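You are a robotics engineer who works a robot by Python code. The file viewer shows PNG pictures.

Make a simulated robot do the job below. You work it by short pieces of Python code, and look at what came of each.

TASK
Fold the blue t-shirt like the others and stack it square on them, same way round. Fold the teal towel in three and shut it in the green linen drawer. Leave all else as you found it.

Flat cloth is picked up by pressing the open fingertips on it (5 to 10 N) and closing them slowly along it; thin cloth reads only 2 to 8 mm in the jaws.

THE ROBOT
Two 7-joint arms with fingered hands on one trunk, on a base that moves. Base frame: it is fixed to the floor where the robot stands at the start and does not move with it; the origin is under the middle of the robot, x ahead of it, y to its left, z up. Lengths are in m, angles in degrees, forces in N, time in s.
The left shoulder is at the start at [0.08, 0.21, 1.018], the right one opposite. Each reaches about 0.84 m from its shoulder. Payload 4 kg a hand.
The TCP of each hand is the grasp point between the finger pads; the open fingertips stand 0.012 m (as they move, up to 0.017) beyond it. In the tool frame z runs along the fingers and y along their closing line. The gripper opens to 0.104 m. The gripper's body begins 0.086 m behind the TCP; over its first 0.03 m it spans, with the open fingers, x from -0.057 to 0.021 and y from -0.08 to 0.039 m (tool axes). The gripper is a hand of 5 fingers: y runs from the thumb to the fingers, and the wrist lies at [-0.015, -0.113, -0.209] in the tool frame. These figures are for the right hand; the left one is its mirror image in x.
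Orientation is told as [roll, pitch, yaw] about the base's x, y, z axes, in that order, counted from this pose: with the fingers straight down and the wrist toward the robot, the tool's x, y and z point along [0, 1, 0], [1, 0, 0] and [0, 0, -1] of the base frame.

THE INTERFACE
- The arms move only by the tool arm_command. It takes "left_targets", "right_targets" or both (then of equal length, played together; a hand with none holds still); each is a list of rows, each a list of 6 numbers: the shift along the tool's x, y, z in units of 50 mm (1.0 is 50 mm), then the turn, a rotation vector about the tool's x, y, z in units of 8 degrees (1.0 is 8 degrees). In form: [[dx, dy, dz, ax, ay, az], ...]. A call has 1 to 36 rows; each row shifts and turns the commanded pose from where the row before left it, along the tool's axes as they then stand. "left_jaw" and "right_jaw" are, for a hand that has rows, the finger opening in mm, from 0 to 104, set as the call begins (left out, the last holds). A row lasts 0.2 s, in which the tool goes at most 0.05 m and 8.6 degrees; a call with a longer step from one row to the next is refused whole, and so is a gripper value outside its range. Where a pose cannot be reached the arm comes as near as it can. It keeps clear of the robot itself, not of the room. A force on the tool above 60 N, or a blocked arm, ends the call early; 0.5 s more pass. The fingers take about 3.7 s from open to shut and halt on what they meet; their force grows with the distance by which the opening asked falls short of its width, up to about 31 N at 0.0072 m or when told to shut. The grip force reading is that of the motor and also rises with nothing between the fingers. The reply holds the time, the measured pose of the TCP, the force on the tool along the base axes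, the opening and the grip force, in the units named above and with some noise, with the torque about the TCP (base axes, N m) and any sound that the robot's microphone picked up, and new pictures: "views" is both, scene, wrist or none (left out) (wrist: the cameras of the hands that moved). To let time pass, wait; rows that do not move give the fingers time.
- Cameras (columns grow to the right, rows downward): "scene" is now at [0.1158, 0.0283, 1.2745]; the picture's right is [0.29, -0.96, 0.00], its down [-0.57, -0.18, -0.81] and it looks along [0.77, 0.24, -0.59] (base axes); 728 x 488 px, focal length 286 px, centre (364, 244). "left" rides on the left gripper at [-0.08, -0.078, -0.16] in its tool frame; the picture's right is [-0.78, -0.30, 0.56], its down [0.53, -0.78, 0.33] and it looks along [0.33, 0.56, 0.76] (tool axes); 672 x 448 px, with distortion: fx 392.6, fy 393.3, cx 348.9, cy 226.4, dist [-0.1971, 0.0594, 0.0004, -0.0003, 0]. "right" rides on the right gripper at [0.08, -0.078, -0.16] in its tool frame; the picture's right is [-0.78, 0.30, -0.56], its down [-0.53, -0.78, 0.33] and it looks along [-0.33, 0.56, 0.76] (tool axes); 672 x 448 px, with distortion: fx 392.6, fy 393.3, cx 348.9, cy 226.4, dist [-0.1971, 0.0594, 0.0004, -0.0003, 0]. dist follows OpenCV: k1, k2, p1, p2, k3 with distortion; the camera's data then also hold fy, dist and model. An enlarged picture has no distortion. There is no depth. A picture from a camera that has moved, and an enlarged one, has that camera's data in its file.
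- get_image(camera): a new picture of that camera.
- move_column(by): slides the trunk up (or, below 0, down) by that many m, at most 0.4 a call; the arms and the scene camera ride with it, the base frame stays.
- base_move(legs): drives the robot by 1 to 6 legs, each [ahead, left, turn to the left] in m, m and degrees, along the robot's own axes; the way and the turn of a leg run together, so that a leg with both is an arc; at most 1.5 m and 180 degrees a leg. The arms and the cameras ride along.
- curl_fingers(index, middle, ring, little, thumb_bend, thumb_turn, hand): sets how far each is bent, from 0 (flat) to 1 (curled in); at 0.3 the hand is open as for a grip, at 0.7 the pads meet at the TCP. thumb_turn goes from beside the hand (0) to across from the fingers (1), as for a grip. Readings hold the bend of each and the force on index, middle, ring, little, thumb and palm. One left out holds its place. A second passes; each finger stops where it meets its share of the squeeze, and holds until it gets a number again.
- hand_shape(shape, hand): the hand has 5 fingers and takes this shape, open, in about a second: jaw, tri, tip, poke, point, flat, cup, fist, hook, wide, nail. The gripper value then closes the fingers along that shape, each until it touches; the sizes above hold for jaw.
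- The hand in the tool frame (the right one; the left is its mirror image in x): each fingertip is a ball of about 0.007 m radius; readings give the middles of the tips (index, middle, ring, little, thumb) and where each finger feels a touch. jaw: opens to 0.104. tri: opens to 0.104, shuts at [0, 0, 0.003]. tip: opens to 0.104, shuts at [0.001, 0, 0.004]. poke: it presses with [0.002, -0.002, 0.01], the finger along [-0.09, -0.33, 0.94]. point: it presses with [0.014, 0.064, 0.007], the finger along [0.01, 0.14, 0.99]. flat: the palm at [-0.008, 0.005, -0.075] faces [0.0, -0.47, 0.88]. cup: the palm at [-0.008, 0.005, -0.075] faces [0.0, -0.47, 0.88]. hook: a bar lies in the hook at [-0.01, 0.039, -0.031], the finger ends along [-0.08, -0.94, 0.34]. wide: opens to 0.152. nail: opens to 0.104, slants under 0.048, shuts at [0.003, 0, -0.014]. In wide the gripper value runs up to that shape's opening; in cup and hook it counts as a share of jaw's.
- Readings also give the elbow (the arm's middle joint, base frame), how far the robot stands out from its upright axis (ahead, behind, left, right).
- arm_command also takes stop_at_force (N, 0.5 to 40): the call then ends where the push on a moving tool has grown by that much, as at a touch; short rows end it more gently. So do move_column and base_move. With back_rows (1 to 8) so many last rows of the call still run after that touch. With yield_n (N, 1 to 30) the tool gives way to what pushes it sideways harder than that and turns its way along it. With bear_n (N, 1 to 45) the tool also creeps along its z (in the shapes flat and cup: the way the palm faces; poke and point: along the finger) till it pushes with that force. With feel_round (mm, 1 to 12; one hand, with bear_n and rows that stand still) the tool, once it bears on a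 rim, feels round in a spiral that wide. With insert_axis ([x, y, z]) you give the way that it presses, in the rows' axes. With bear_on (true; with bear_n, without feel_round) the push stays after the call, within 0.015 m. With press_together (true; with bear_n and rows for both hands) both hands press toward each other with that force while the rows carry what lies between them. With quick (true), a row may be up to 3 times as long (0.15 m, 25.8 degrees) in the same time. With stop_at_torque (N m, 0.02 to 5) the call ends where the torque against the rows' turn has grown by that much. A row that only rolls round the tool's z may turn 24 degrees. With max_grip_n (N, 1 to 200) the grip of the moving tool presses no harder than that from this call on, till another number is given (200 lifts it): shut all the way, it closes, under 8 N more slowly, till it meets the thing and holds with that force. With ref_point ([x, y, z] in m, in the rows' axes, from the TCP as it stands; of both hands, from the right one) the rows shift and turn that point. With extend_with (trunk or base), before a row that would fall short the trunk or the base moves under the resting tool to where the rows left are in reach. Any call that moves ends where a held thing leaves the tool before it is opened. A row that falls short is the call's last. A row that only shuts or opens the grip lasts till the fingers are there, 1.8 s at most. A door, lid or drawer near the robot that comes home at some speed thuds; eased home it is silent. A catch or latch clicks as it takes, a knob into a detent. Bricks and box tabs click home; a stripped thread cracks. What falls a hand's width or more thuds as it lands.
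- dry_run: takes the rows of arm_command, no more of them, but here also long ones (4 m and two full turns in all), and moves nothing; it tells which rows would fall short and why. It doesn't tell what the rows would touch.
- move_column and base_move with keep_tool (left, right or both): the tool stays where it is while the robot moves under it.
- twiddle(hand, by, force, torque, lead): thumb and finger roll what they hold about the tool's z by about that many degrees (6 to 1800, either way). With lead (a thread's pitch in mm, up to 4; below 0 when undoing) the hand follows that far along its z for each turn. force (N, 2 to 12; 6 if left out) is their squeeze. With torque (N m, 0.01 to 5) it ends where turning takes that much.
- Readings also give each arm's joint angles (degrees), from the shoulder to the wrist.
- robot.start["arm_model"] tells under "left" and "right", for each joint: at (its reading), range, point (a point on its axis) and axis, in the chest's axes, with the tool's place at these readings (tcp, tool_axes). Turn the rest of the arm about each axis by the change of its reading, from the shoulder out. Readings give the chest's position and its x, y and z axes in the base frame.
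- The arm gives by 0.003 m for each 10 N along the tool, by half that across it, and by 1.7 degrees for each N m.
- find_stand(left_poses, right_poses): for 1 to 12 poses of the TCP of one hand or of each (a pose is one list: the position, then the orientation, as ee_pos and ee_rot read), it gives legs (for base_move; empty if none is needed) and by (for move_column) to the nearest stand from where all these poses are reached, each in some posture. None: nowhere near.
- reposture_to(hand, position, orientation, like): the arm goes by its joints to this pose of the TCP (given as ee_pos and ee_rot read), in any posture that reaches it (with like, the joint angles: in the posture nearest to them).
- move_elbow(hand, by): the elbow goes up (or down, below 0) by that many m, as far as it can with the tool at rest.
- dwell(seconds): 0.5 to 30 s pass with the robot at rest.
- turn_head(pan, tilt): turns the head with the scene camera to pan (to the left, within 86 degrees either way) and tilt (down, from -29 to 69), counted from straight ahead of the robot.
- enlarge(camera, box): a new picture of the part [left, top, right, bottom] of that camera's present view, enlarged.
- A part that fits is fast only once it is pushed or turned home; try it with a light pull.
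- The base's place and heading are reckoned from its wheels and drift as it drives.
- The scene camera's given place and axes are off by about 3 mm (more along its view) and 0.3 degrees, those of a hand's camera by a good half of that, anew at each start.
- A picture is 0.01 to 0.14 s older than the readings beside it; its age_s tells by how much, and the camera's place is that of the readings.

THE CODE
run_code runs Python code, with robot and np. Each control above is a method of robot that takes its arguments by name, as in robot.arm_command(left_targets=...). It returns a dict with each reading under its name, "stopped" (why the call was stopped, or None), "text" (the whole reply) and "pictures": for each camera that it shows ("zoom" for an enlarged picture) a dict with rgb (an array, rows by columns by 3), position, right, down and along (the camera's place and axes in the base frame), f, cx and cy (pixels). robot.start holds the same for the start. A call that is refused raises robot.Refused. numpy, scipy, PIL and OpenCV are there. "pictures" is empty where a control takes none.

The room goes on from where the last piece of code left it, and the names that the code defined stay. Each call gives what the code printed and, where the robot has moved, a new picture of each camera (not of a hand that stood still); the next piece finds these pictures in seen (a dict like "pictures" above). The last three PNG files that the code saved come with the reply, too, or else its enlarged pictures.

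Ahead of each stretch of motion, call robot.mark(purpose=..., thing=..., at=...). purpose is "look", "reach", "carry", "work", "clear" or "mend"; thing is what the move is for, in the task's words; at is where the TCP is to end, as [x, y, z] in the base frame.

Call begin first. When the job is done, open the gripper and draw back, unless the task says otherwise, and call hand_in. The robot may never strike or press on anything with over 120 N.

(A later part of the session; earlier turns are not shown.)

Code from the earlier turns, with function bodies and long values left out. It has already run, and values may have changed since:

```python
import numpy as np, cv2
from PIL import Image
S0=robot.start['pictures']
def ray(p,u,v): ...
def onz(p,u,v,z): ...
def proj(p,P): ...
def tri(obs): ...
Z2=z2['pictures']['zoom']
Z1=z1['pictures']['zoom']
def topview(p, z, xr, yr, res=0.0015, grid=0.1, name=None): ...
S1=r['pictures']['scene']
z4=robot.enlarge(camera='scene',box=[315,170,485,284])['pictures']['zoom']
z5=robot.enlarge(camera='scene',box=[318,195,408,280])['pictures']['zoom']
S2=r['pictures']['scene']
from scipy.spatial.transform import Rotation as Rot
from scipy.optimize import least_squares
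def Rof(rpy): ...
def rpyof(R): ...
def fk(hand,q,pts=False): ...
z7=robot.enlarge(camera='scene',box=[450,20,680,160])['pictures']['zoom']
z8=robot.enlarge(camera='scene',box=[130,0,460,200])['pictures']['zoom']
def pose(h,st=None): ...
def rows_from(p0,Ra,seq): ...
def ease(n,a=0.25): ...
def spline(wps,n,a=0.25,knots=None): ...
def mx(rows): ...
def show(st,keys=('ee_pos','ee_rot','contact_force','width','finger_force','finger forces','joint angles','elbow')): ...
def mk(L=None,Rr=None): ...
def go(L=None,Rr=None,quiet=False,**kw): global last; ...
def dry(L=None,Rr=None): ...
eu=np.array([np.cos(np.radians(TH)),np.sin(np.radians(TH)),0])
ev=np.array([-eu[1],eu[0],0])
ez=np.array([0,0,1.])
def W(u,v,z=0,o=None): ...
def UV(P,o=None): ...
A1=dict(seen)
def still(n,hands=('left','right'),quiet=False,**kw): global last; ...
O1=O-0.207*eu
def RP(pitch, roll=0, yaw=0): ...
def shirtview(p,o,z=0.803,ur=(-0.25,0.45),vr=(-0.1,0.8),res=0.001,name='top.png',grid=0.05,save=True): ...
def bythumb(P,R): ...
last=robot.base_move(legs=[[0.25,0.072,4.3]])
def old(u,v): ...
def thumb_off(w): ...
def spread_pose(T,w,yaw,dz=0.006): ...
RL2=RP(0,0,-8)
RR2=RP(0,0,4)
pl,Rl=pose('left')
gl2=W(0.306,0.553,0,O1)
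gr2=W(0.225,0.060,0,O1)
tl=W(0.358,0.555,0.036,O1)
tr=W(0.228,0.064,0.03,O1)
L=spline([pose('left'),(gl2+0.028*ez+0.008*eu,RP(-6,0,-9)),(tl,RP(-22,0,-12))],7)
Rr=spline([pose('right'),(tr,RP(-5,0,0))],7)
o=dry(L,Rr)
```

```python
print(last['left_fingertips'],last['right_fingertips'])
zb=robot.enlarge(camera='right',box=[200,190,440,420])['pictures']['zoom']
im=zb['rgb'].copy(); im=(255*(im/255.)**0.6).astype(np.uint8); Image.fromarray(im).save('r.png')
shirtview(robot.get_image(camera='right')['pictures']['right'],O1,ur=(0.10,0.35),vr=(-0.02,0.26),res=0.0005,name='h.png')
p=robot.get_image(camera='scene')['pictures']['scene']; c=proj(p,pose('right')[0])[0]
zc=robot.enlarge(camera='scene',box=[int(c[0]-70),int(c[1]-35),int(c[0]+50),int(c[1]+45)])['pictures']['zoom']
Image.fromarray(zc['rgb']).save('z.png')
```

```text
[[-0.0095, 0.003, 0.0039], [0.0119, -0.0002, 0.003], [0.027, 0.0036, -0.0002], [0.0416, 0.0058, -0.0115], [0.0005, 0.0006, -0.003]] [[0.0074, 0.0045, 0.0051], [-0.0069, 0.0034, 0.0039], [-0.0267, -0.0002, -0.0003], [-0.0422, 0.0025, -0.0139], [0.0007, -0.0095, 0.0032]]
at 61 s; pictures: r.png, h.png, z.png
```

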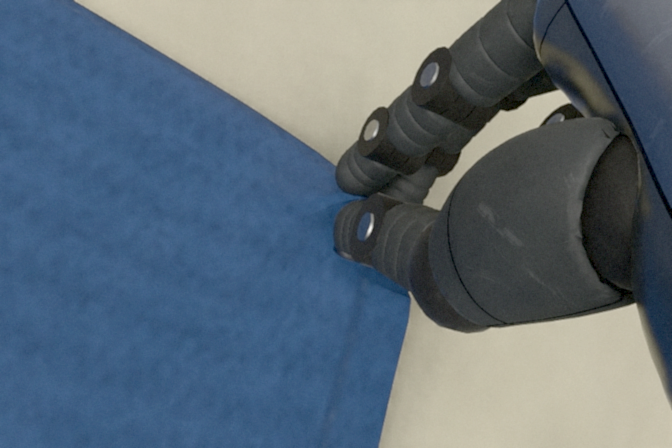

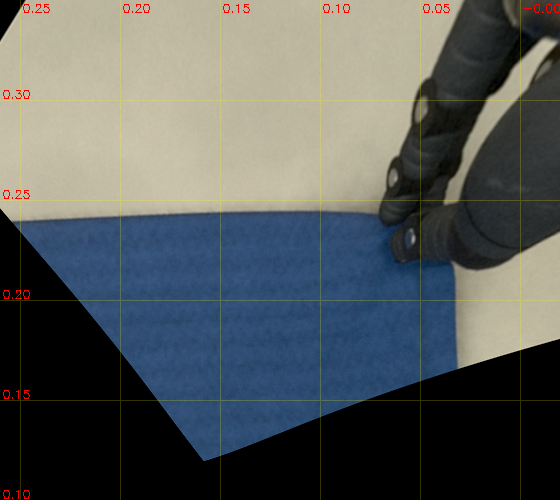

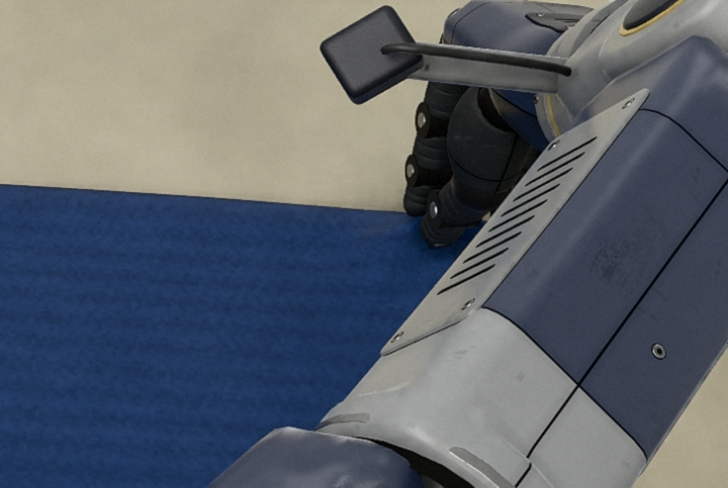

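```python
gl2=W(0.294,0.548,0,O1); RL2=RP(0,0,0)
robot.mark(purpose='mend',thing='blue t-shirt, far sleeve',at=list(gl2+0.013*ez))
pl,Rl=pose('left')
L=spline([(pl,Rl),(gl2+0.042*ez+0.02*eu,RP(-6,0,-3)),(gl2+0.034*ez,RL2),(gl2+0.018*ez,RL2)],8)
go(L,None,left_jaw=36)
print(last['left_fingertips'])
```

```text
t 64.0 stopped None base [0.25, 0.0835, 4.4] chest [0.2536, 0.0825, 1.1287]
  left {'ee_pos': [0.9581, 0.3934, 0.8176], 'ee_rot': [0.2, -0.1, 4.1], 'contact_force': [-1.5, -0.9, 0.0], 'width': 0.0361, 'finger_force': 0.0, 'finger forces': [0.1, 0.0, 0.0, 0.0, 0.0, 0.0], 'joint angles': [26.7, 71.3, -70.1, 42.2, 53.5, -52.5, 15.5], 'elbow': [0.545, 0.459, 1.026]}
  right {'ee_pos': [0.9262, -0.0944, 0.825], 'ee_rot': [0.1, -4.5, 4.5], 'contact_force': [1.6, -1.5, -1.3], 'width': 0.0, 'finger_force': 30.8, 'finger forces': [0.0, 0.1, 0.0, 0.1, 0.0, 0.1], 'joint angles': [-31.0, 62.1, 72.6, 72.3, -32.4, -62.8, -40.2], 'elbow': [0.548, 0.0459, 0.983]}
  TEXT: ["left joints allow a turn about the tool's z of: [40.0, -60.0]"]
[[-0.0058, 0.0248, 0.0046], [0.0111, 0.0247, 0.0044], [0.0283, 0.0266, 0.0001], [0.043, 0.0286, -0.0114], [-0.0002, -0.0263, 0.0026]]
at 64 s; pictures: scene, left
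```

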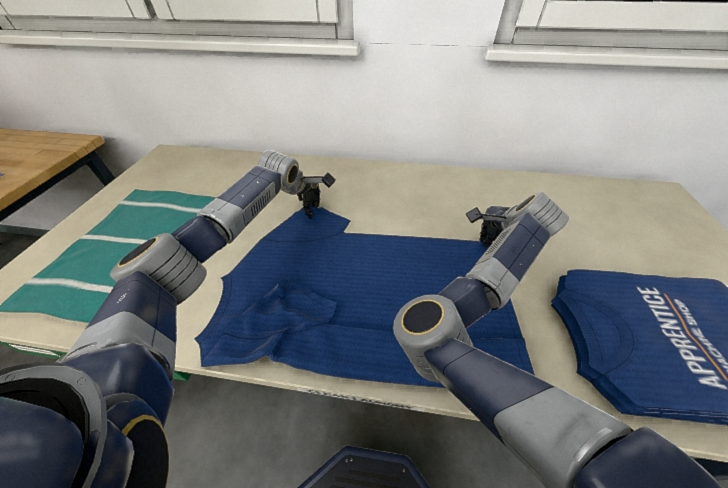

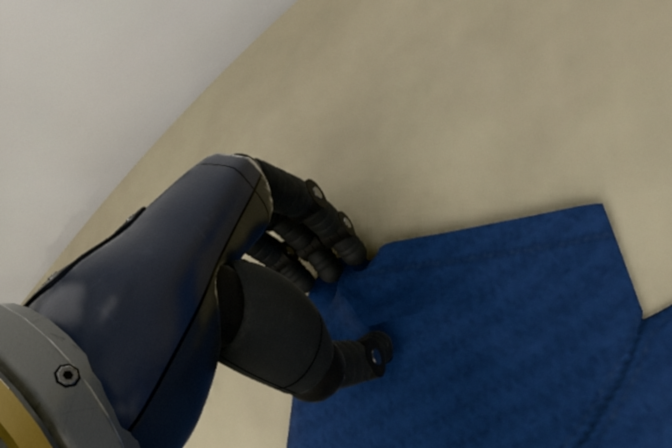

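```python
gl2=W(0.288,0.547,0,O1)
go([(gl2+0.0165*ez,RL2)]*2,None,quiet=True)
still(4,hands=('left',),bear_n=6)
still(9,hands=('left',),bear_n=6,left_jaw=0,max_grip_n=15)
print(last['left_fingertips'])
za=robot.enlarge(camera='left',box=[250,210,470,400])
```

```text
TEXT: ["left joints allow a turn about the tool's z of: [40.0, -70.0]"]
t 66.0 stopped None base [0.25, 0.0835, 4.4] chest [0.2526, 0.082, 1.1287]
  left {'ee_pos': [0.9515, 0.3908, 0.8131], 'ee_rot': [0.2, -0.3, 4.0], 'contact_force': [-0.6, 0.9, 5.7], 'width': 0.0376, 'finger_force': 0.1, 'finger forces': [0.0, 0.1, 0.0, 0.1, 0.1, 0.0], 'joint angles': [27.8, 70.1, -70.5, 44.6, 52.1, -52.6, 16.8], 'elbow': [0.54, 0.462, 1.021]}
  right {'ee_pos': [0.9259, -0.0948, 0.8251], 'ee_rot': [0.1, -4.5, 4.5], 'contact_force': [1.5, -1.2, -0.7], 'width': 0.0, 'finger_force': 31.2, 'finger forces': [0.0, 0.0, 0.0, 0.0, 0.0, 0.0], 'joint angles': [-31.0, 62.1, 72.6, 72.1, -32.4, -62.7, -40.2], 'elbow': [0.548, 0.045, 0.983]}
t 69.7 stopped None base [0.25, 0.0835, 4.4] chest [0.2525, 0.082, 1.1287]
  left {'ee_pos': [0.9516, 0.3906, 0.8141], 'ee_rot': [0.2, -0.3, 4.0], 'contact_force': [-1.5, 0.4, 6.0], 'width': 0.0, 'finger_force': 15.4, 'finger forces': [0.0, 0.1, 0.1, 0.0, 0.0, 0.0], 'joint angles': [27.8, 70.2, -70.4, 44.7, 52.1, -52.7, 16.8], 'elbow': [0.54, 0.462, 1.021]}
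  right {'ee_pos': [0.9258, -0.0947, 0.8253], 'ee_rot': [0.1, -4.5, 4.5], 'contact_force': [1.7, -1.2, -0.7], 'width': 0.0, 'finger_force': 30.6, 'finger forces': [0.0, 0.0, 0.0, 0.1, 0.0, 0.0], 'joint angles': [-31.0, 62.2, 72.6, 72.1, -32.5, -62.7, -40.2], 'elbow': [0.548, 0.045, 0.983]}
[[-0.0052, 0.0047, 0.0046], [0.0109, 0.0038, 0.0051], [0.0282, 0.0001, 0.0014], [0.0429, 0.002, -0.0124], [0.0002, -0.0104, 0.0037]]
at 70 s; pictures: scene, left, 085_zoom.png
```

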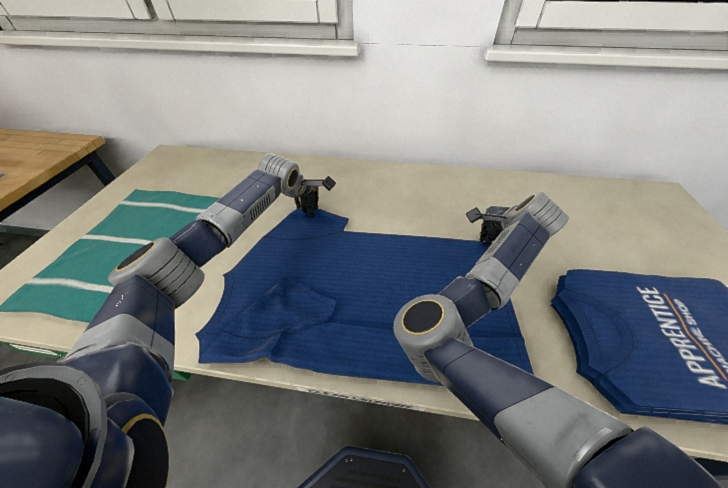

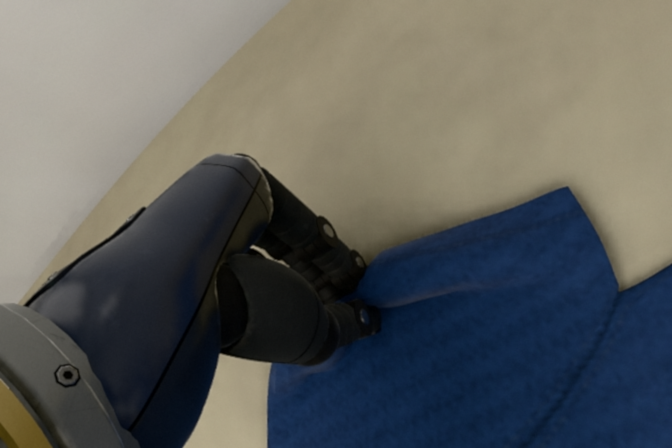

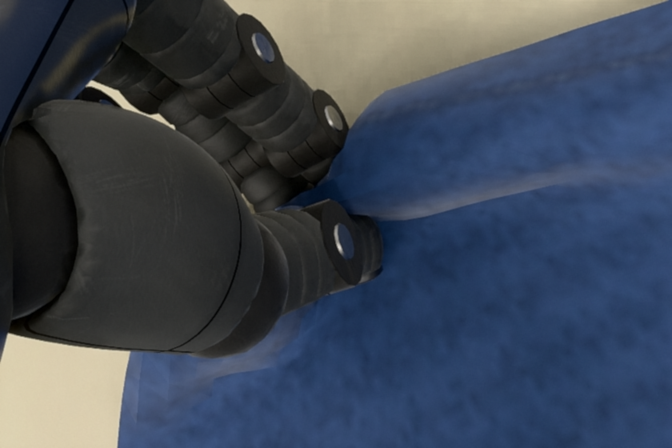

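```python
tl=W(0.328,0.546,0.036,O1); tr=W(0.230,0.062,0.032,O1)
robot.mark(purpose='work',thing='blue t-shirt, far side',at=list(tl))
L=spline([pose('left'),(gl2+0.028*ez+0.008*eu,RP(-3,0,-1)),(tl,RP(-10,0,-4))],6);Rr=spline([pose('right'),(tr,RP(-7,0,0))],6)
o=dry(L,Rr)
if 'every row is in reach' in o['text']:
    go(L,Rr)
    zz=robot.enlarge(camera='scene',box=[180,185,560,420])['pictures']['zoom']
    shirtview(zz,O1,res=0.0008)
```

```text
every row is in reach
left fingertips at the last pose, as now bent (base frame): [[0.997, 0.388, 0.827], [0.996, 0.404, 0.827], [0.991, 0.421, 0.83], [0.991, 0.436, 0.843], [0.982, 0.393, 0.826]]
right fingertips at the last pose, as now bent (base frame): [[0.934, -0.089, 0.827], [0.934, -0.104, 0.828], [0.931, -0.124, 0.832], [0.933, -0.139, 0.845], [0.921, -0.096, 0.828]]
t 71.3 stopped None base [0.25, 0.0835, 4.4] chest [0.2537, 0.0824, 1.1287]
  left {'ee_pos': [0.9918, 0.3934, 0.8312], 'ee_rot': [-0.3, -9.7, -0.1], 'contact_force': [-1.7, -0.3, -0.4], 'width': 0.0, 'finger_force': 15.0, 'finger forces': [0.0, 0.0, 0.1, 0.0, 0.0, 0.0], 'joint angles': [26.4, 69.9, -67.0, 40.0, 54.2, -41.8, 8.2], 'elbow': [0.544, 0.455, 1.019]}
  right {'ee_pos': [0.9292, -0.0966, 0.832], 'ee_rot': [0.0, -7.0, 4.2], 'contact_force': [0.8, -0.7, -0.5], 'width': 0.0, 'finger_force': 30.5, 'finger forces': [0.0, 0.1, 0.0, 0.0, 0.0, 0.0], 'joint angles': [-31.7, 61.6, 72.7, 74.1, -30.2, -61.7, -41.2], 'elbow': [0.545, 0.047, 0.981]}
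  TEXT: ["left joints allow a turn about the tool's z of: [30.0, -70.0]", "right joints allow a turn about the tool's z of: [110.0, -90.0]"]
at 72 s; pictures: scene, right, left, top.png
```

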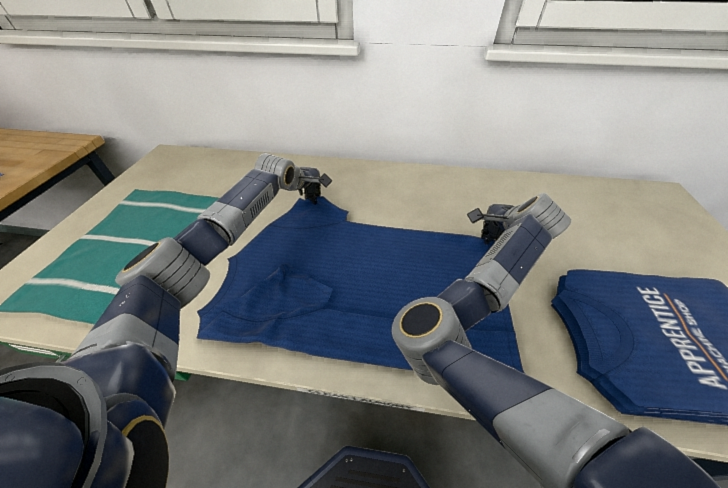

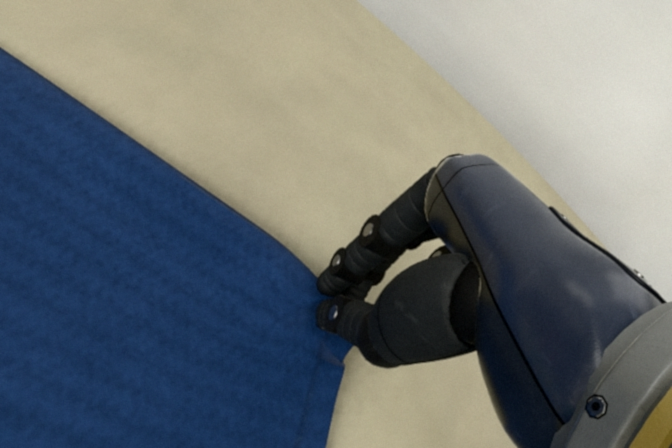

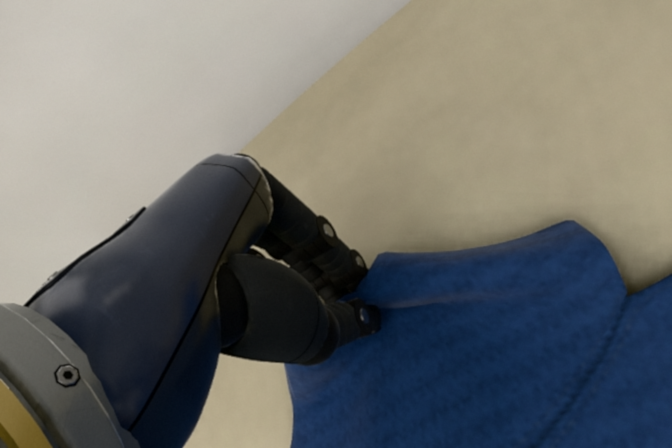

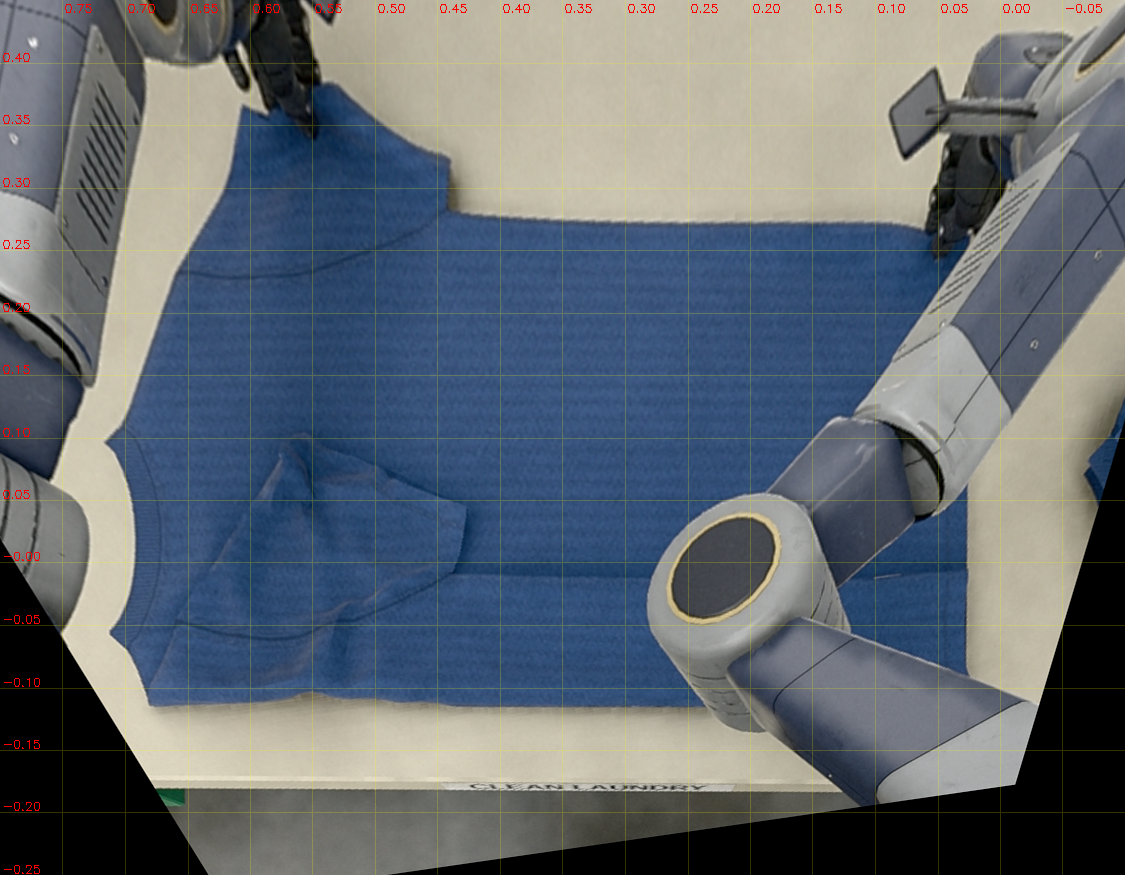

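```python
F2=0.152
vl=0.546; vr=0.062
wl=[pose('left'),(W(F2+0.115,vl,0.120,O1),RP(-14,0,-3)),(W(F2+0.002,vl,0.163,O1),RP(-20,0,-2)),(W(F2-0.108,vl,0.118,O1),RP(-28)),(W(F2-0.168,vl,0.05,O1),RP(-33))]
wr=[pose('right'),(W(F2+0.052,vr,0.062,O1),RP(-12)),(W(F2+0.0,vr,0.081,O1),RP(-20)),(W(F2-0.050,vr,0.064,O1),RP(-28)),(W(F2-0.076,vr,0.038,O1),RP(-33))]
kn=[0,0.24,0.5,0.78,1]
L=spline(wl,22,knots=kn);Rr=spline(wr,22,knots=kn)
o=dry(L,Rr)
if 'every row is in reach' in o['text']:
    robot.mark(purpose='work',thing='blue t-shirt, far side',at=list(wl[-1][0]))
    go(L,Rr)
    zz=robot.enlarge(camera='scene',box=[180,185,560,420])['pictures']['zoom']
    shirtview(zz,O1,res=0.0008)
```

```text
every row is in reach
left fingertips at the last pose, as now bent (base frame): [[0.655, 0.363, 0.848], [0.653, 0.378, 0.848], [0.646, 0.395, 0.849], [0.64, 0.41, 0.861], [0.643, 0.367, 0.841]]
right fingertips at the last pose, as now bent (base frame): [[0.781, -0.1, 0.836], [0.781, -0.113, 0.836], [0.777, -0.135, 0.837], [0.772, -0.15, 0.849], [0.769, -0.107, 0.83]]
t 76.4 stopped None base [0.25, 0.0835, 4.4] chest [0.2511, 0.0826, 1.1286]
  left {'ee_pos': [0.6477, 0.3672, 0.8498], 'ee_rot': [-0.1, -33.1, 4.1], 'contact_force': [-1.0, -0.3, 0.6], 'width': 0.0, 'finger_force': 14.9, 'finger forces': [0.0, 0.0, 0.0, 0.0, 0.0, 0.0], 'joint angles': [106.8, 63.6, -134.6, 130.0, -31.7, -38.5, 83.2], 'elbow': [0.201, 0.548, 1.008]}
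  right {'ee_pos': [0.775, -0.1081, 0.8377], 'ee_rot': [0.1, -33.2, 3.7], 'contact_force': [2.3, 0.1, 0.2], 'width': 0.0, 'finger_force': 31.7, 'finger forces': [0.0, 0.0, 0.0, 0.0, 0.0, 0.0], 'joint angles': [-79.3, 35.2, 113.4, 116.1, 23.5, -51.6, -60.2], 'elbow': [0.347, 0.059, 0.888]}
  TEXT: ["left joints allow a turn about the tool's z of: [110.0, -110.0]", "right joints allow a turn about the tool's z of: [70.0, -300.0]"]
at 77 s; pictures: scene, right, left, top.png
```

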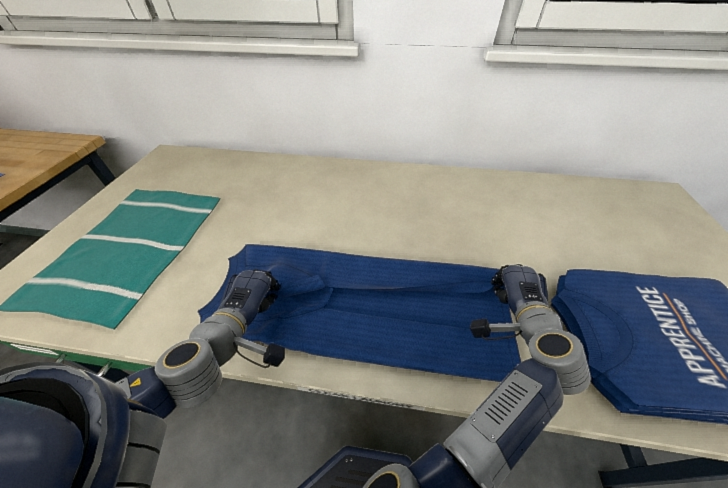

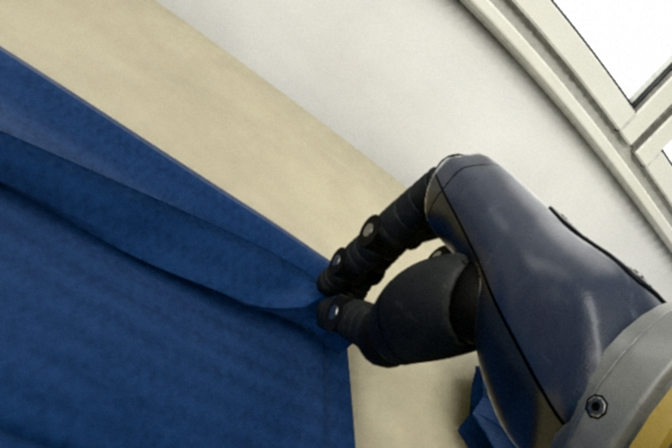

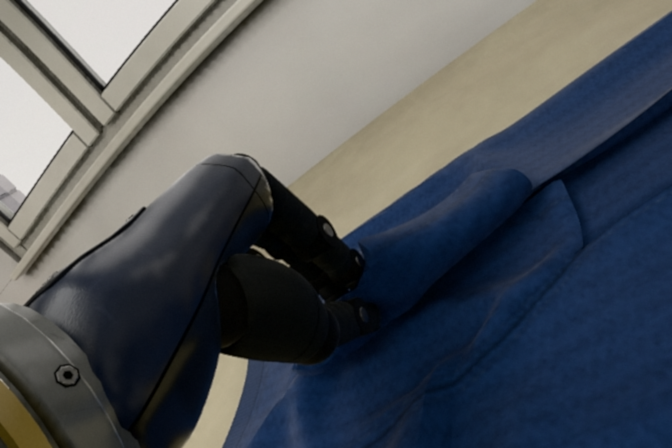

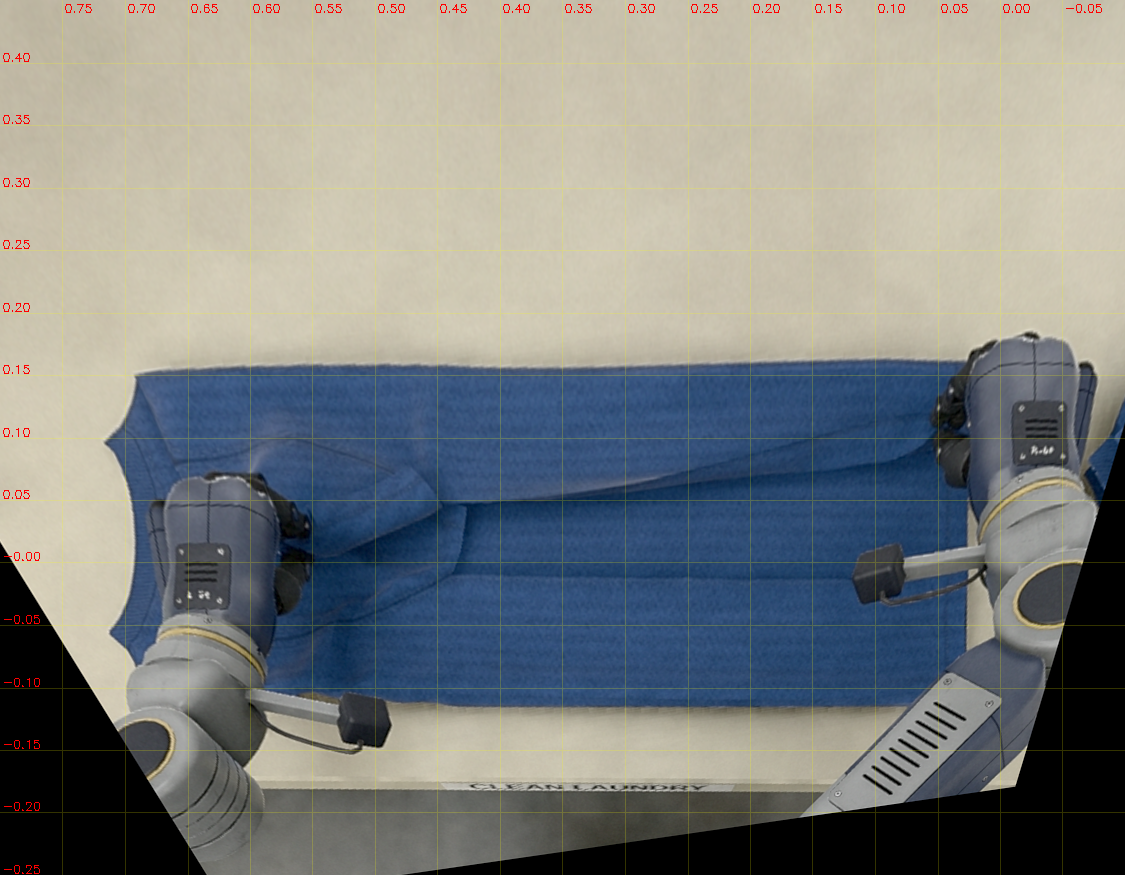

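```python
tl=W(-0.008,0.540,0.058,O1); tr=W(0.086,0.064,0.046,O1)
robot.mark(purpose='clear',thing='blue t-shirt, far side',at=list(tl))
L=[pose('left')]*2+spline([pose('left'),(tl,RP(0,0,8))],6);Rr=[pose('right')]*2+spline([pose('right'),(tr,RP(0))],6)
go(L,Rr,left_jaw=48,right_jaw=48)
zz=robot.enlarge(camera='scene',box=[180,220,560,420])['pictures']['zoom']
a=shirtview(robot.get_image(camera='left')['pictures']['left'],O1,z=0.82,ur=(-0.1,0.2),vr=(0.35,0.68),res=0.0005,save=False)
b=shirtview(robot.get_image(camera='right')['pictures']['right'],O1,z=0.81,ur=(-0.05,0.25),vr=(-0.02,0.32),res=0.0005,save=False)
n=min(len(a),len(b));Image.fromarray(np.hstack([a[:n],b[:n]])).save('h.png')
Image.fromarray((255*(zz['rgb']/255.)**0.7).astype(np.uint8)).save('z.png')
```

```text
t 80.6 stopped None base [0.25, 0.0835, 4.4] chest [0.2521, 0.0828, 1.128]
  left {'ee_pos': [0.6571, 0.3625, 0.8574], 'ee_rot': [-0.1, 0.2, 12.2], 'contact_force': [-0.9, 1.1, -1.0], 'width': 0.0464, 'finger_force': 0.0, 'finger forces': [0.0, 0.0, 0.0, 0.0, 0.0, 0.0], 'joint angles': [71.5, 87.4, -104.8, 124.9, 43.2, -65.2, 74.0], 'elbow': [0.368, 0.592, 1.119]}
  right {'ee_pos': [0.7848, -0.1053, 0.8452], 'ee_rot': [-0.3, -0.1, 4.1], 'contact_force': [-1.0, -0.7, -1.4], 'width': 0.0479, 'finger_force': 0.0, 'finger forces': [0.0, 0.0, 0.0, 0.1, 0.0, 0.0], 'joint angles': [-46.7, 52.4, 76.1, 105.2, -28.6, -83.4, -43.9], 'elbow': [0.478, 0.073, 0.941]}
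  TEXT: ["left joints allow a turn about the tool's z of: [30.0, -110.0]", "right joints allow a turn about the tool's z of: [190.0, -140.0]"]
at 81 s; pictures: scene, right, left, h.png, z.png
```

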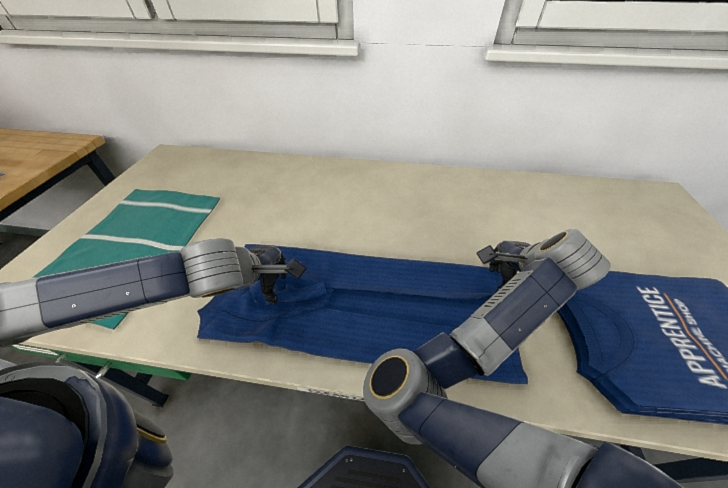

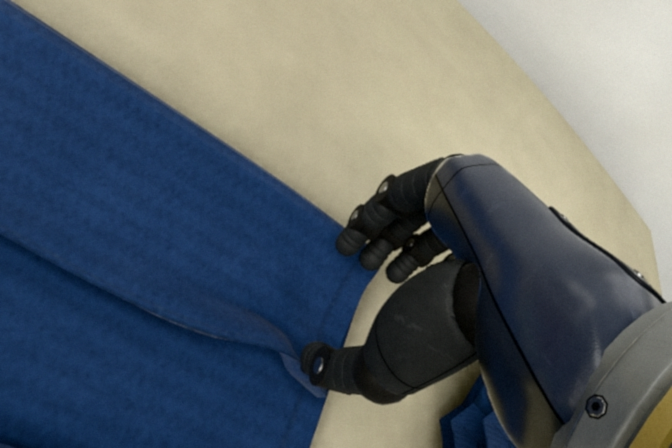

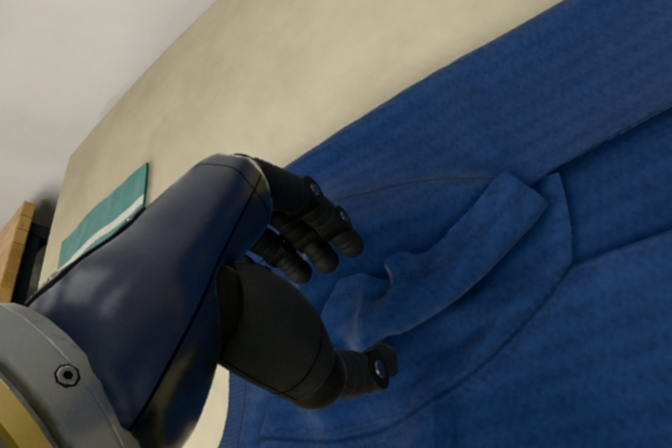

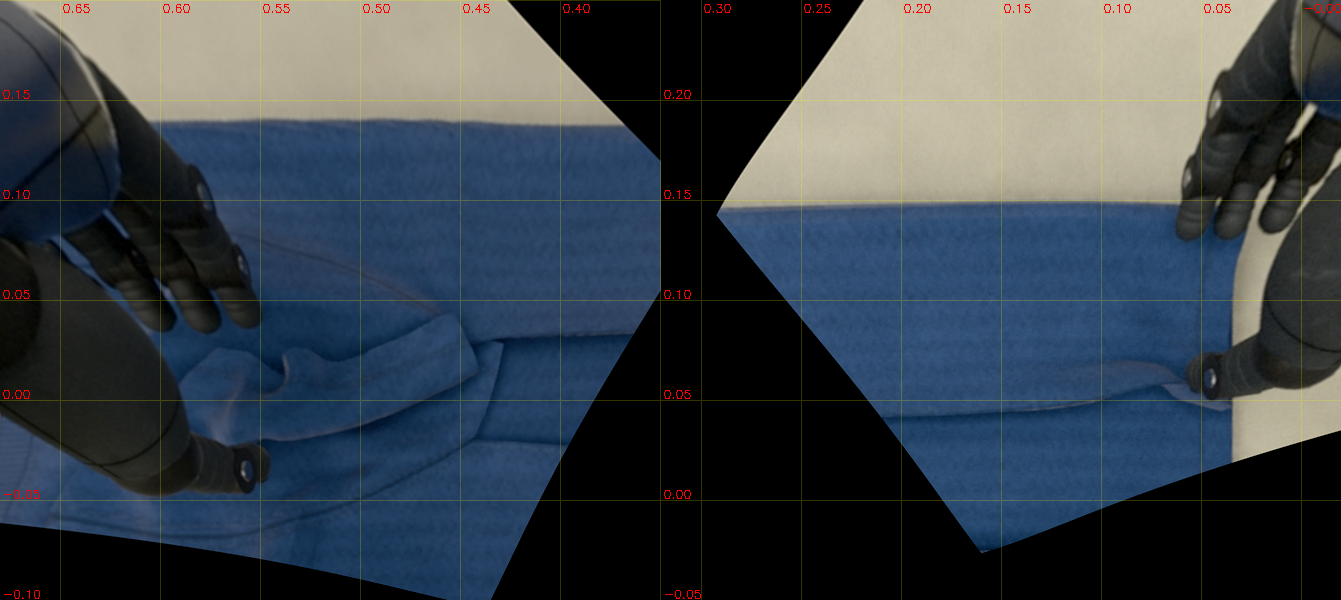

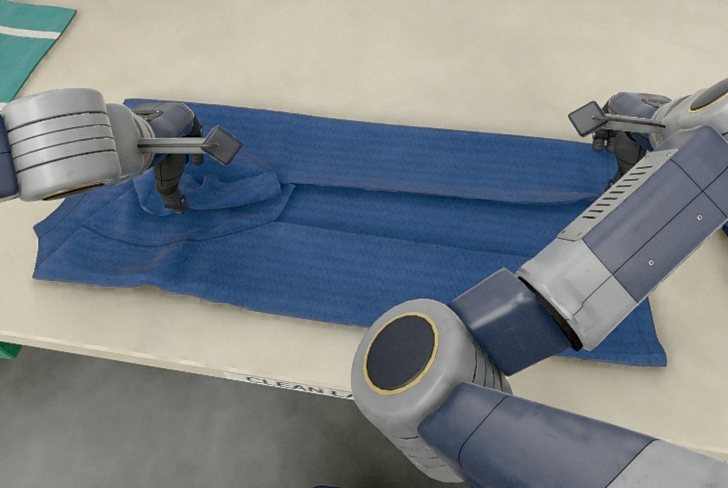

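```python
pl_=seen['left']; ps=seen['scene']
c=proj(ps,W(0.01,0.50,0.02,O1))[0]
zc=robot.enlarge(camera='scene',box=[int(c[0]-60),int(c[1]-40),int(c[0]+60),int(c[1]+40)])['pictures']['zoom']
zl=robot.enlarge(camera='left',box=[300,140,600,360])['pictures']['zoom']
Image.fromarray((255*(zc['rgb']/255.)**0.6).astype(np.uint8)).save('z.png')
Image.fromarray((255*(zl['rgb']/255.)**0.55).astype(np.uint8)).save('l.png')
```

```text
at 81 s; pictures: z.png, l.png
```

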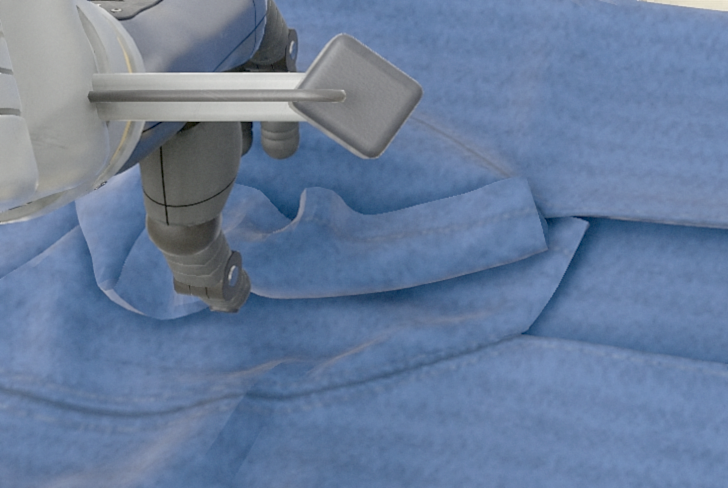

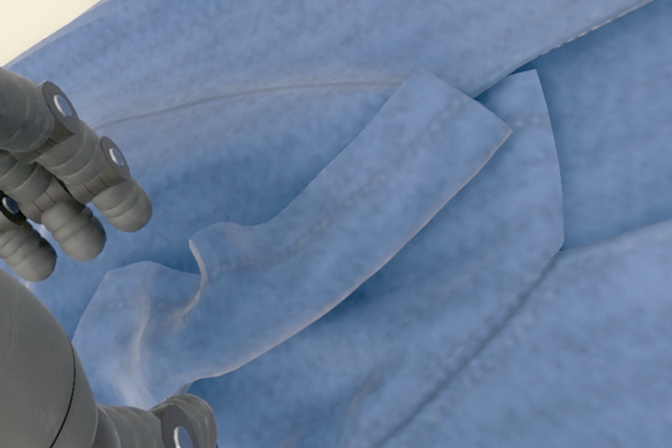

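```python
for n,a,b in [('strip low free',(523,178),(421,69)),('crease low',(548,249),(512,130)),('notch',(302,193),(191,240)),('near cuff low',(588,221),(536,70)),('near armpit',(524,333),(563,248))]:
    X,e=tri([(zc,*a),(zl,*b)]); print(n,UV(X,O1),X[2],e)
print(UV(pose('left')[0],O1),UV(pose('right')[0],O1))
```

```text
strip low free [0.0514 0.453 ] 0.8104 [0.0021, 0.0021]
crease low [0.0241 0.4382] 0.8046 [0.0029, 0.0029]
notch [0.0024 0.5164] 0.8625 [0.0025, 0.0025]
near cuff low [0.0389 0.4255] 0.8039 [0.003, 0.003]
near armpit [-0.0119  0.4401] 0.8036 [0.0037, 0.0037]
[-0.0079  0.5397] [0.0861 0.064 ]
at 81 s; pictures: none, as the robot has not moved
```

```python
def byfing(P,R,hand): 
    off=np.array([0.011 if hand=='left' else -0.011,0.031,0.004]); return (np.array(P)-R@off,R)
Rk=RP(14,0,20)
wl=[pose('left'),byfing(W(0.058,0.535,0.040,O1),RP(8,0,16),'left'),byfing(W(0.050,0.532,0.026,O1),Rk,'left'),byfing(W(0.0,0.512,0.026,O1),Rk,'left'),byfing(W(-0.05,0.494,0.028,O1),Rk,'left'),byfing(W(-0.075,0.485,0.06,O1),RP(8,0,16),'left')]
Rq=RP(10)
wr=[pose('right'),byfing(W(0.100,0.058,0.030,O1),RP(6),'right'),byfing(W(0.085,0.060,0.019,O1),Rq,'right'),byfing(W(0.062,0.060,0.018,O1),Rq,'right'),byfing(W(0.04,0.060,0.018,O1),Rq,'right'),byfing(W(0.025,0.058,0.055,O1),RP(5),'right')]
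kn=[0,0.2,0.32,0.58,0.83,1]
L=spline(wl,17,knots=kn,a=0.1);Rr=spline(wr,17,knots=kn,a=0.1)
o=dry(L,Rr)
if 'every row is in reach' in o['text']:
    robot.mark(purpose='work',thing='blue t-shirt, far cuff and hem corner',at=list(wl[-1][0]))
    go(L,Rr)
    zz=robot.enlarge(camera='scene',box=[180,220,560,420])['pictures']['zoom']
    Image.fromarray((255*(zz['rgb']/255.)**0.7).astype(np.uint8)).save('z.png')
```

```text
every row is in reach
left fingertips at the last pose, as now bent (base frame): [[0.6, 0.287, 0.86], [0.594, 0.303, 0.86], [0.59, 0.319, 0.864], [0.587, 0.335, 0.875], [0.54, 0.271, 0.869]]
right fingertips at the last pose, as now bent (base frame): [[0.723, -0.098, 0.856], [0.724, -0.115, 0.856], [0.726, -0.132, 0.859], [0.731, -0.147, 0.872], [0.661, -0.109, 0.862]]
t 84.4 stopped None base [0.25, 0.0835, 4.4] chest [0.2518, 0.0826, 1.1286]
  left {'ee_pos': [0.5695, 0.2823, 0.8679], 'ee_rot': [-0.2, 7.8, 20.4], 'contact_force': [0.1, -0.3, -1.9], 'width': 0.0464, 'finger_force': 0.1, 'finger forces': [0.0, 0.0, 0.1, 0.0, 0.0, 0.1], 'joint angles': [54.9, 86.2, -101.6, 138.2, 50.0, -90.6, 101.4], 'elbow': [0.45, 0.564, 1.113]}
  right {'ee_pos': [0.6922, -0.1072, 0.862], 'ee_rot': [0.3, 5.2, 4.3], 'contact_force': [0.2, -2.8, -1.0], 'width': 0.0479, 'finger_force': 0.0, 'finger forces': [0.0, 0.0, 0.0, 0.1, 0.0, 0.1], 'joint angles': [-54.4, 50.3, 79.3, 121.8, -32.1, -97.3, -47.4], 'elbow': [0.447, 0.084, 0.934]}
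  TEXT: ["left joints allow a turn about the tool's z of: [260.0, -70.0]", "right joints allow a turn about the tool's z of: [210.0, -120.0]"]
at 84 s; pictures: scene, right, left, z.png
```

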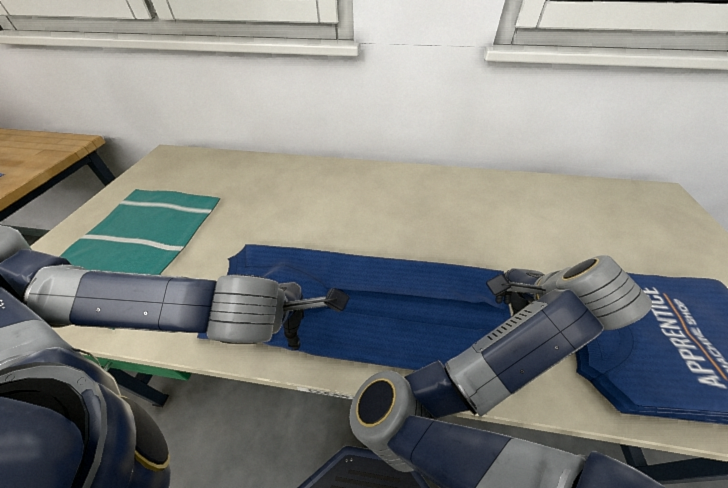

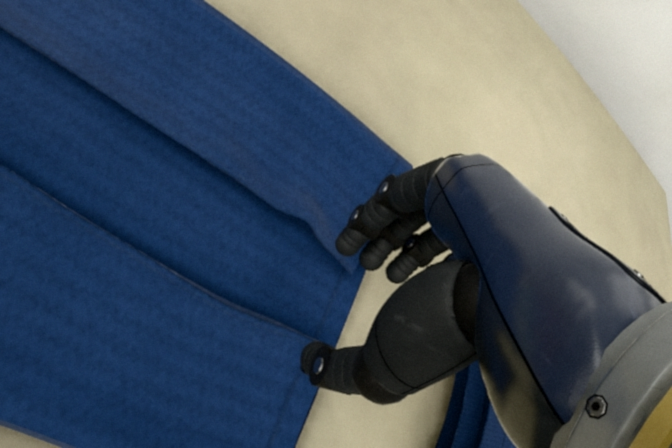

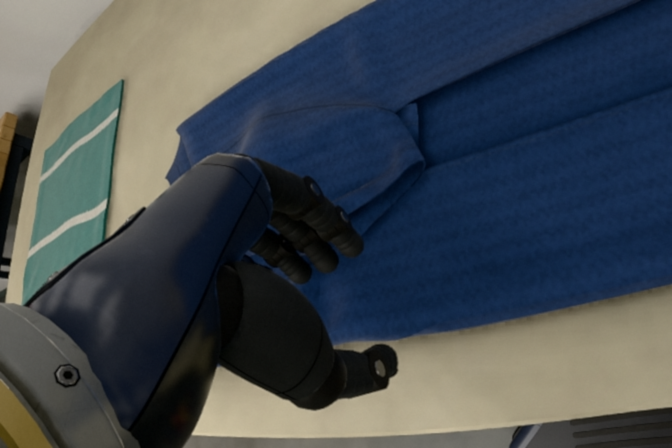

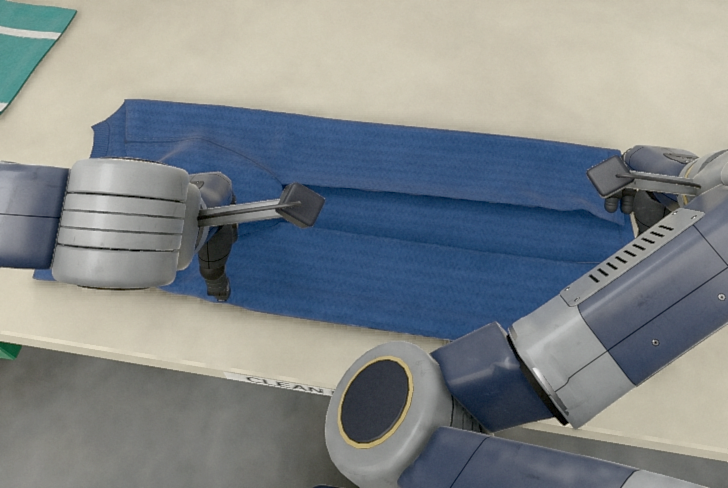

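```python
def sub(p,u,v,w=5):
    g=p['rgb'].astype(np.float32); g=np.ascontiguousarray(g[...,0]+g[...,1]*0.5)
    c=cv2.cornerSubPix(g,np.array([[[u,v]]],np.float32),(w,w),(-1,-1),(3,40,0.01))[0,0]
    return (float(c[0]),float(c[1])) if np.hypot(c[0]-u,c[1]-v)<w else (u,v)
zc_=0.802
anch={'sl_low':onz(A1['left'],*sub(A1['left'],543,158),zc_),'sl_top':onz(A1['left'],*sub(A1['left'],390,425),zc_),'armpit':onz(A1['left'],*sub(A1['left'],473,125),zc_),
      'hem_n':onz(A1['right'],*sub(A1['right'],326,412),zc_),'hem_f':np.array([1.157,-0.145,zc_]),
      'col_n':np.array([0.783,0.531,zc_]),'col_f':np.array([0.94,0.541,zc_]),'fsl_top':np.array([1.255,0.39,zc_]),'fsl_low':np.array([1.185,0.25,zc_])}
views={'Z2':Z2,'z8':z8,'S1':S1,'S2':S2,'A1':A1['scene'],'Z1':Z1,'z5':z5,'S0':S0['scene']}
obs=[('Z2','sl_low',241,328),('Z2','sl_top',82,365),('Z2','armpit',236,298),('Z2','hem_f',596,130),('Z2','hem_n',658,359),('Z2','col_n',65,183),('Z2','col_f',114,133),('Z2','fsl_top',276,67),('Z2','fsl_low',338,93),
     ('Z1','hem_n',167,238),('z5','hem_n',146,393),('S1','hem_f',275,190),('S1','fsl_top',111,207),('S1','fsl_low',155,208),('S1','sl_top',35,419),
     ('S2','hem_n',443,113),('S2','hem_f',412,6),('S2','sl_top',197,169),('S2','sl_low',268,136),('S2','col_n',152,81),('S2','col_f',167,47),
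     ('A1','sl_top',241,241),('A1','sl_low',308,218),('A1','armpit',303,205),('A1','hem_f',449,122),('A1','fsl_top',311,103),('A1','fsl_low',340,112),('A1','col_f',240,139)]
obs=[(a,n)+sub(views[a],u,v,6 if a[0] in 'Zz' else 3) for a,n,u,v in obs]
def corr(p,x):
    q=dict(p); Rc=np.array([p['right'],p['down'],p['along']]).T
    Rn=Rc@Rot.from_rotvec(x[3:6]).as_matrix()
    q['position']=np.array(p['position'])+Rc@x[:3]; q['right'],q['down'],q['along']=Rn.T
    return q
names=list(anch); sig={'sl_low':.002,'sl_top':.002,'armpit':.002,'hem_n':.002,'hem_f':.008}
def res(x):
    r_=list(x[:3]/np.array([.003,.003,.005]))+list(x[3:6]/np.radians(.3))
    P={n:anch[n]+np.r_[x[6+2*i:8+2*i],0] for i,n in enumerate(names)}
    for i,n in enumerate(names): r_+=list(x[6+2*i:8+2*i]/sig.get(n,0.1))
    for a,n,u,v in obs:
        p=views[a]; r_+=list((proj(corr(p,x),P[n])[0]-[u,v])/(0.5*p['f']/286.3))
    return np.array(r_)
sol=least_squares(res,np.zeros(6+2*len(names)),loss='soft_l1'); XC=sol.x[:6]
print(XC[:3],np.degrees(XC[3:]),np.round(res(sol.x)[6+2*len(names):],1))
def CS(p): return corr(p,XC)
# stack corners
for n,a,b in [('top near-left',(Z1,412,320),(z4,307,366)),('top far-left',(Z1,256,93),(z4,70,165)),('top collar near',(Z1,297,255),(z4,180,350)),('top collar far',(Z1,231,138),(z4,64,234))]:
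    X,e=tri([(CS(a[0]),a[1],a[2]),(CS(b[0]),b[1],b[2])]);print(n,UV(X,O1),X[2],e)
Image.fromarray((255*(z7['rgb']/255.)**0.7).astype(np.uint8)).save('z.png')
```

```text
[-0.      0.0017 -0.0034] [-0.1467 -0.3504  0.3104] [-0.  -0.2 -0.2 -0.3 -0.1 -0.2 -0.4  0.1 -0.1 -0.   0.1  0.1 -0.  -0.1 -0.9 -0.3 -0.3 -0.6 -0.  -0.1 -0.8 -0.3 -0.   0.2  0.6 -0.1  0.1  0.3 -0.2  0.2  1.
  0.6  0.2 -0.2  0.3 -0.1 -0.7 -0.3 -0.1 -0.   0.1 -0.1  0.1  0.1  0.7  0.7  0.3  0.2  0.2  0.1 -0.1  0.2  0.3  0.2 -0.1  0.2]
top near-left [-0.1323 -0.125 ] 0.842 [0.0003, 0.0003]
top far-left [ 0.144  -0.1001] 0.8434 [0.0004, 0.0004]
top collar near [-0.0731 -0.0744] 0.8332 [0.0007, 0.0007]
top collar far [ 0.0821 -0.0673] 0.8293 [0.0003, 0.0003]
at 84 s; pictures: z.png
```

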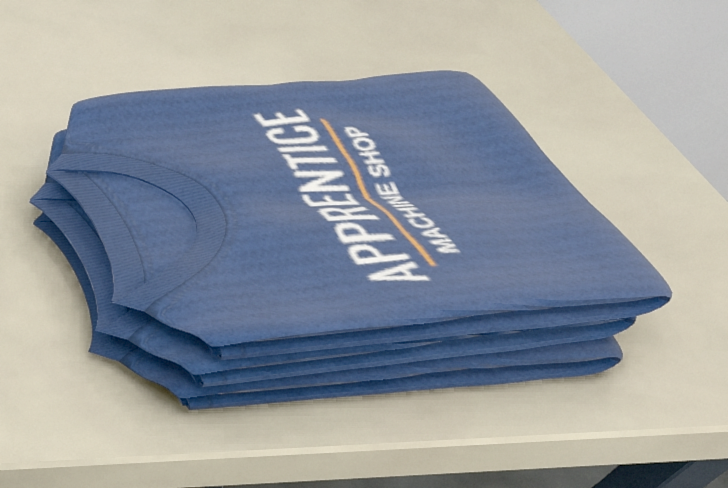

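```python
for n,a,b in [('top near-left',(z7,212,346),(z4,307,366)),('top near-right',(z7,671,294),(z4,675,210)),('top far-left',(z7,74,103),(z4,70,165)),('collar near',(z7,112,303),(z4,180,350)),('bot near-left',(z7,188,409),(z4,308,431)),('bot collar near',(z7,89,351),(z4,178,401))]:
    X,e=tri([(CS(a[0]),a[1],a[2]),(CS(b[0]),b[1],b[2])]);print(n,UV(X,O1),X[2],e)
a=shirtview(CS(z7),O1,z=0.848,ur=(-0.22,0.22),vr=(-0.52,-0.02),res=0.0007,save=False)
b=shirtview(CS(z4),O1,z=0.848,ur=(-0.22,0.22),vr=(-0.52,-0.02),res=0.0007,save=False)
Image.fromarray(np.hstack([a,b])).save('st.png')
zz=robot.enlarge(camera='scene',box=[180,200,728,440])['pictures']['zoom']
shirtview(CS(zz),O1,z=0.806,ur=(-0.22,0.22),vr=(-0.4,0.8),res=0.0009)
shirtview(robot.get_image(camera='right')['pictures']['right'],O1,z=0.806,ur=(-0.2,0.2),vr=(-0.02,0.4),res=0.0007,name='r.png');
```

```text
top near-left [-0.1155 -0.1345] 0.8273 [0.0019, 0.0019]
top near-right [-0.1426 -0.3912] 0.8713 [0.001, 0.001]
top far-left [ 0.1325 -0.0954] 0.8508 [0.0001, 0.0001]
collar near [-0.0831 -0.0695] 0.8408 [0.0001, 0.0001]
bot near-left [-0.132  -0.1282] 0.791 [0.0001, 0.0001]
bot collar near [-0.0814 -0.0684] 0.8015 [0.0002, 0.0002]
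at 84 s; pictures: st.png, top.png, r.png
```

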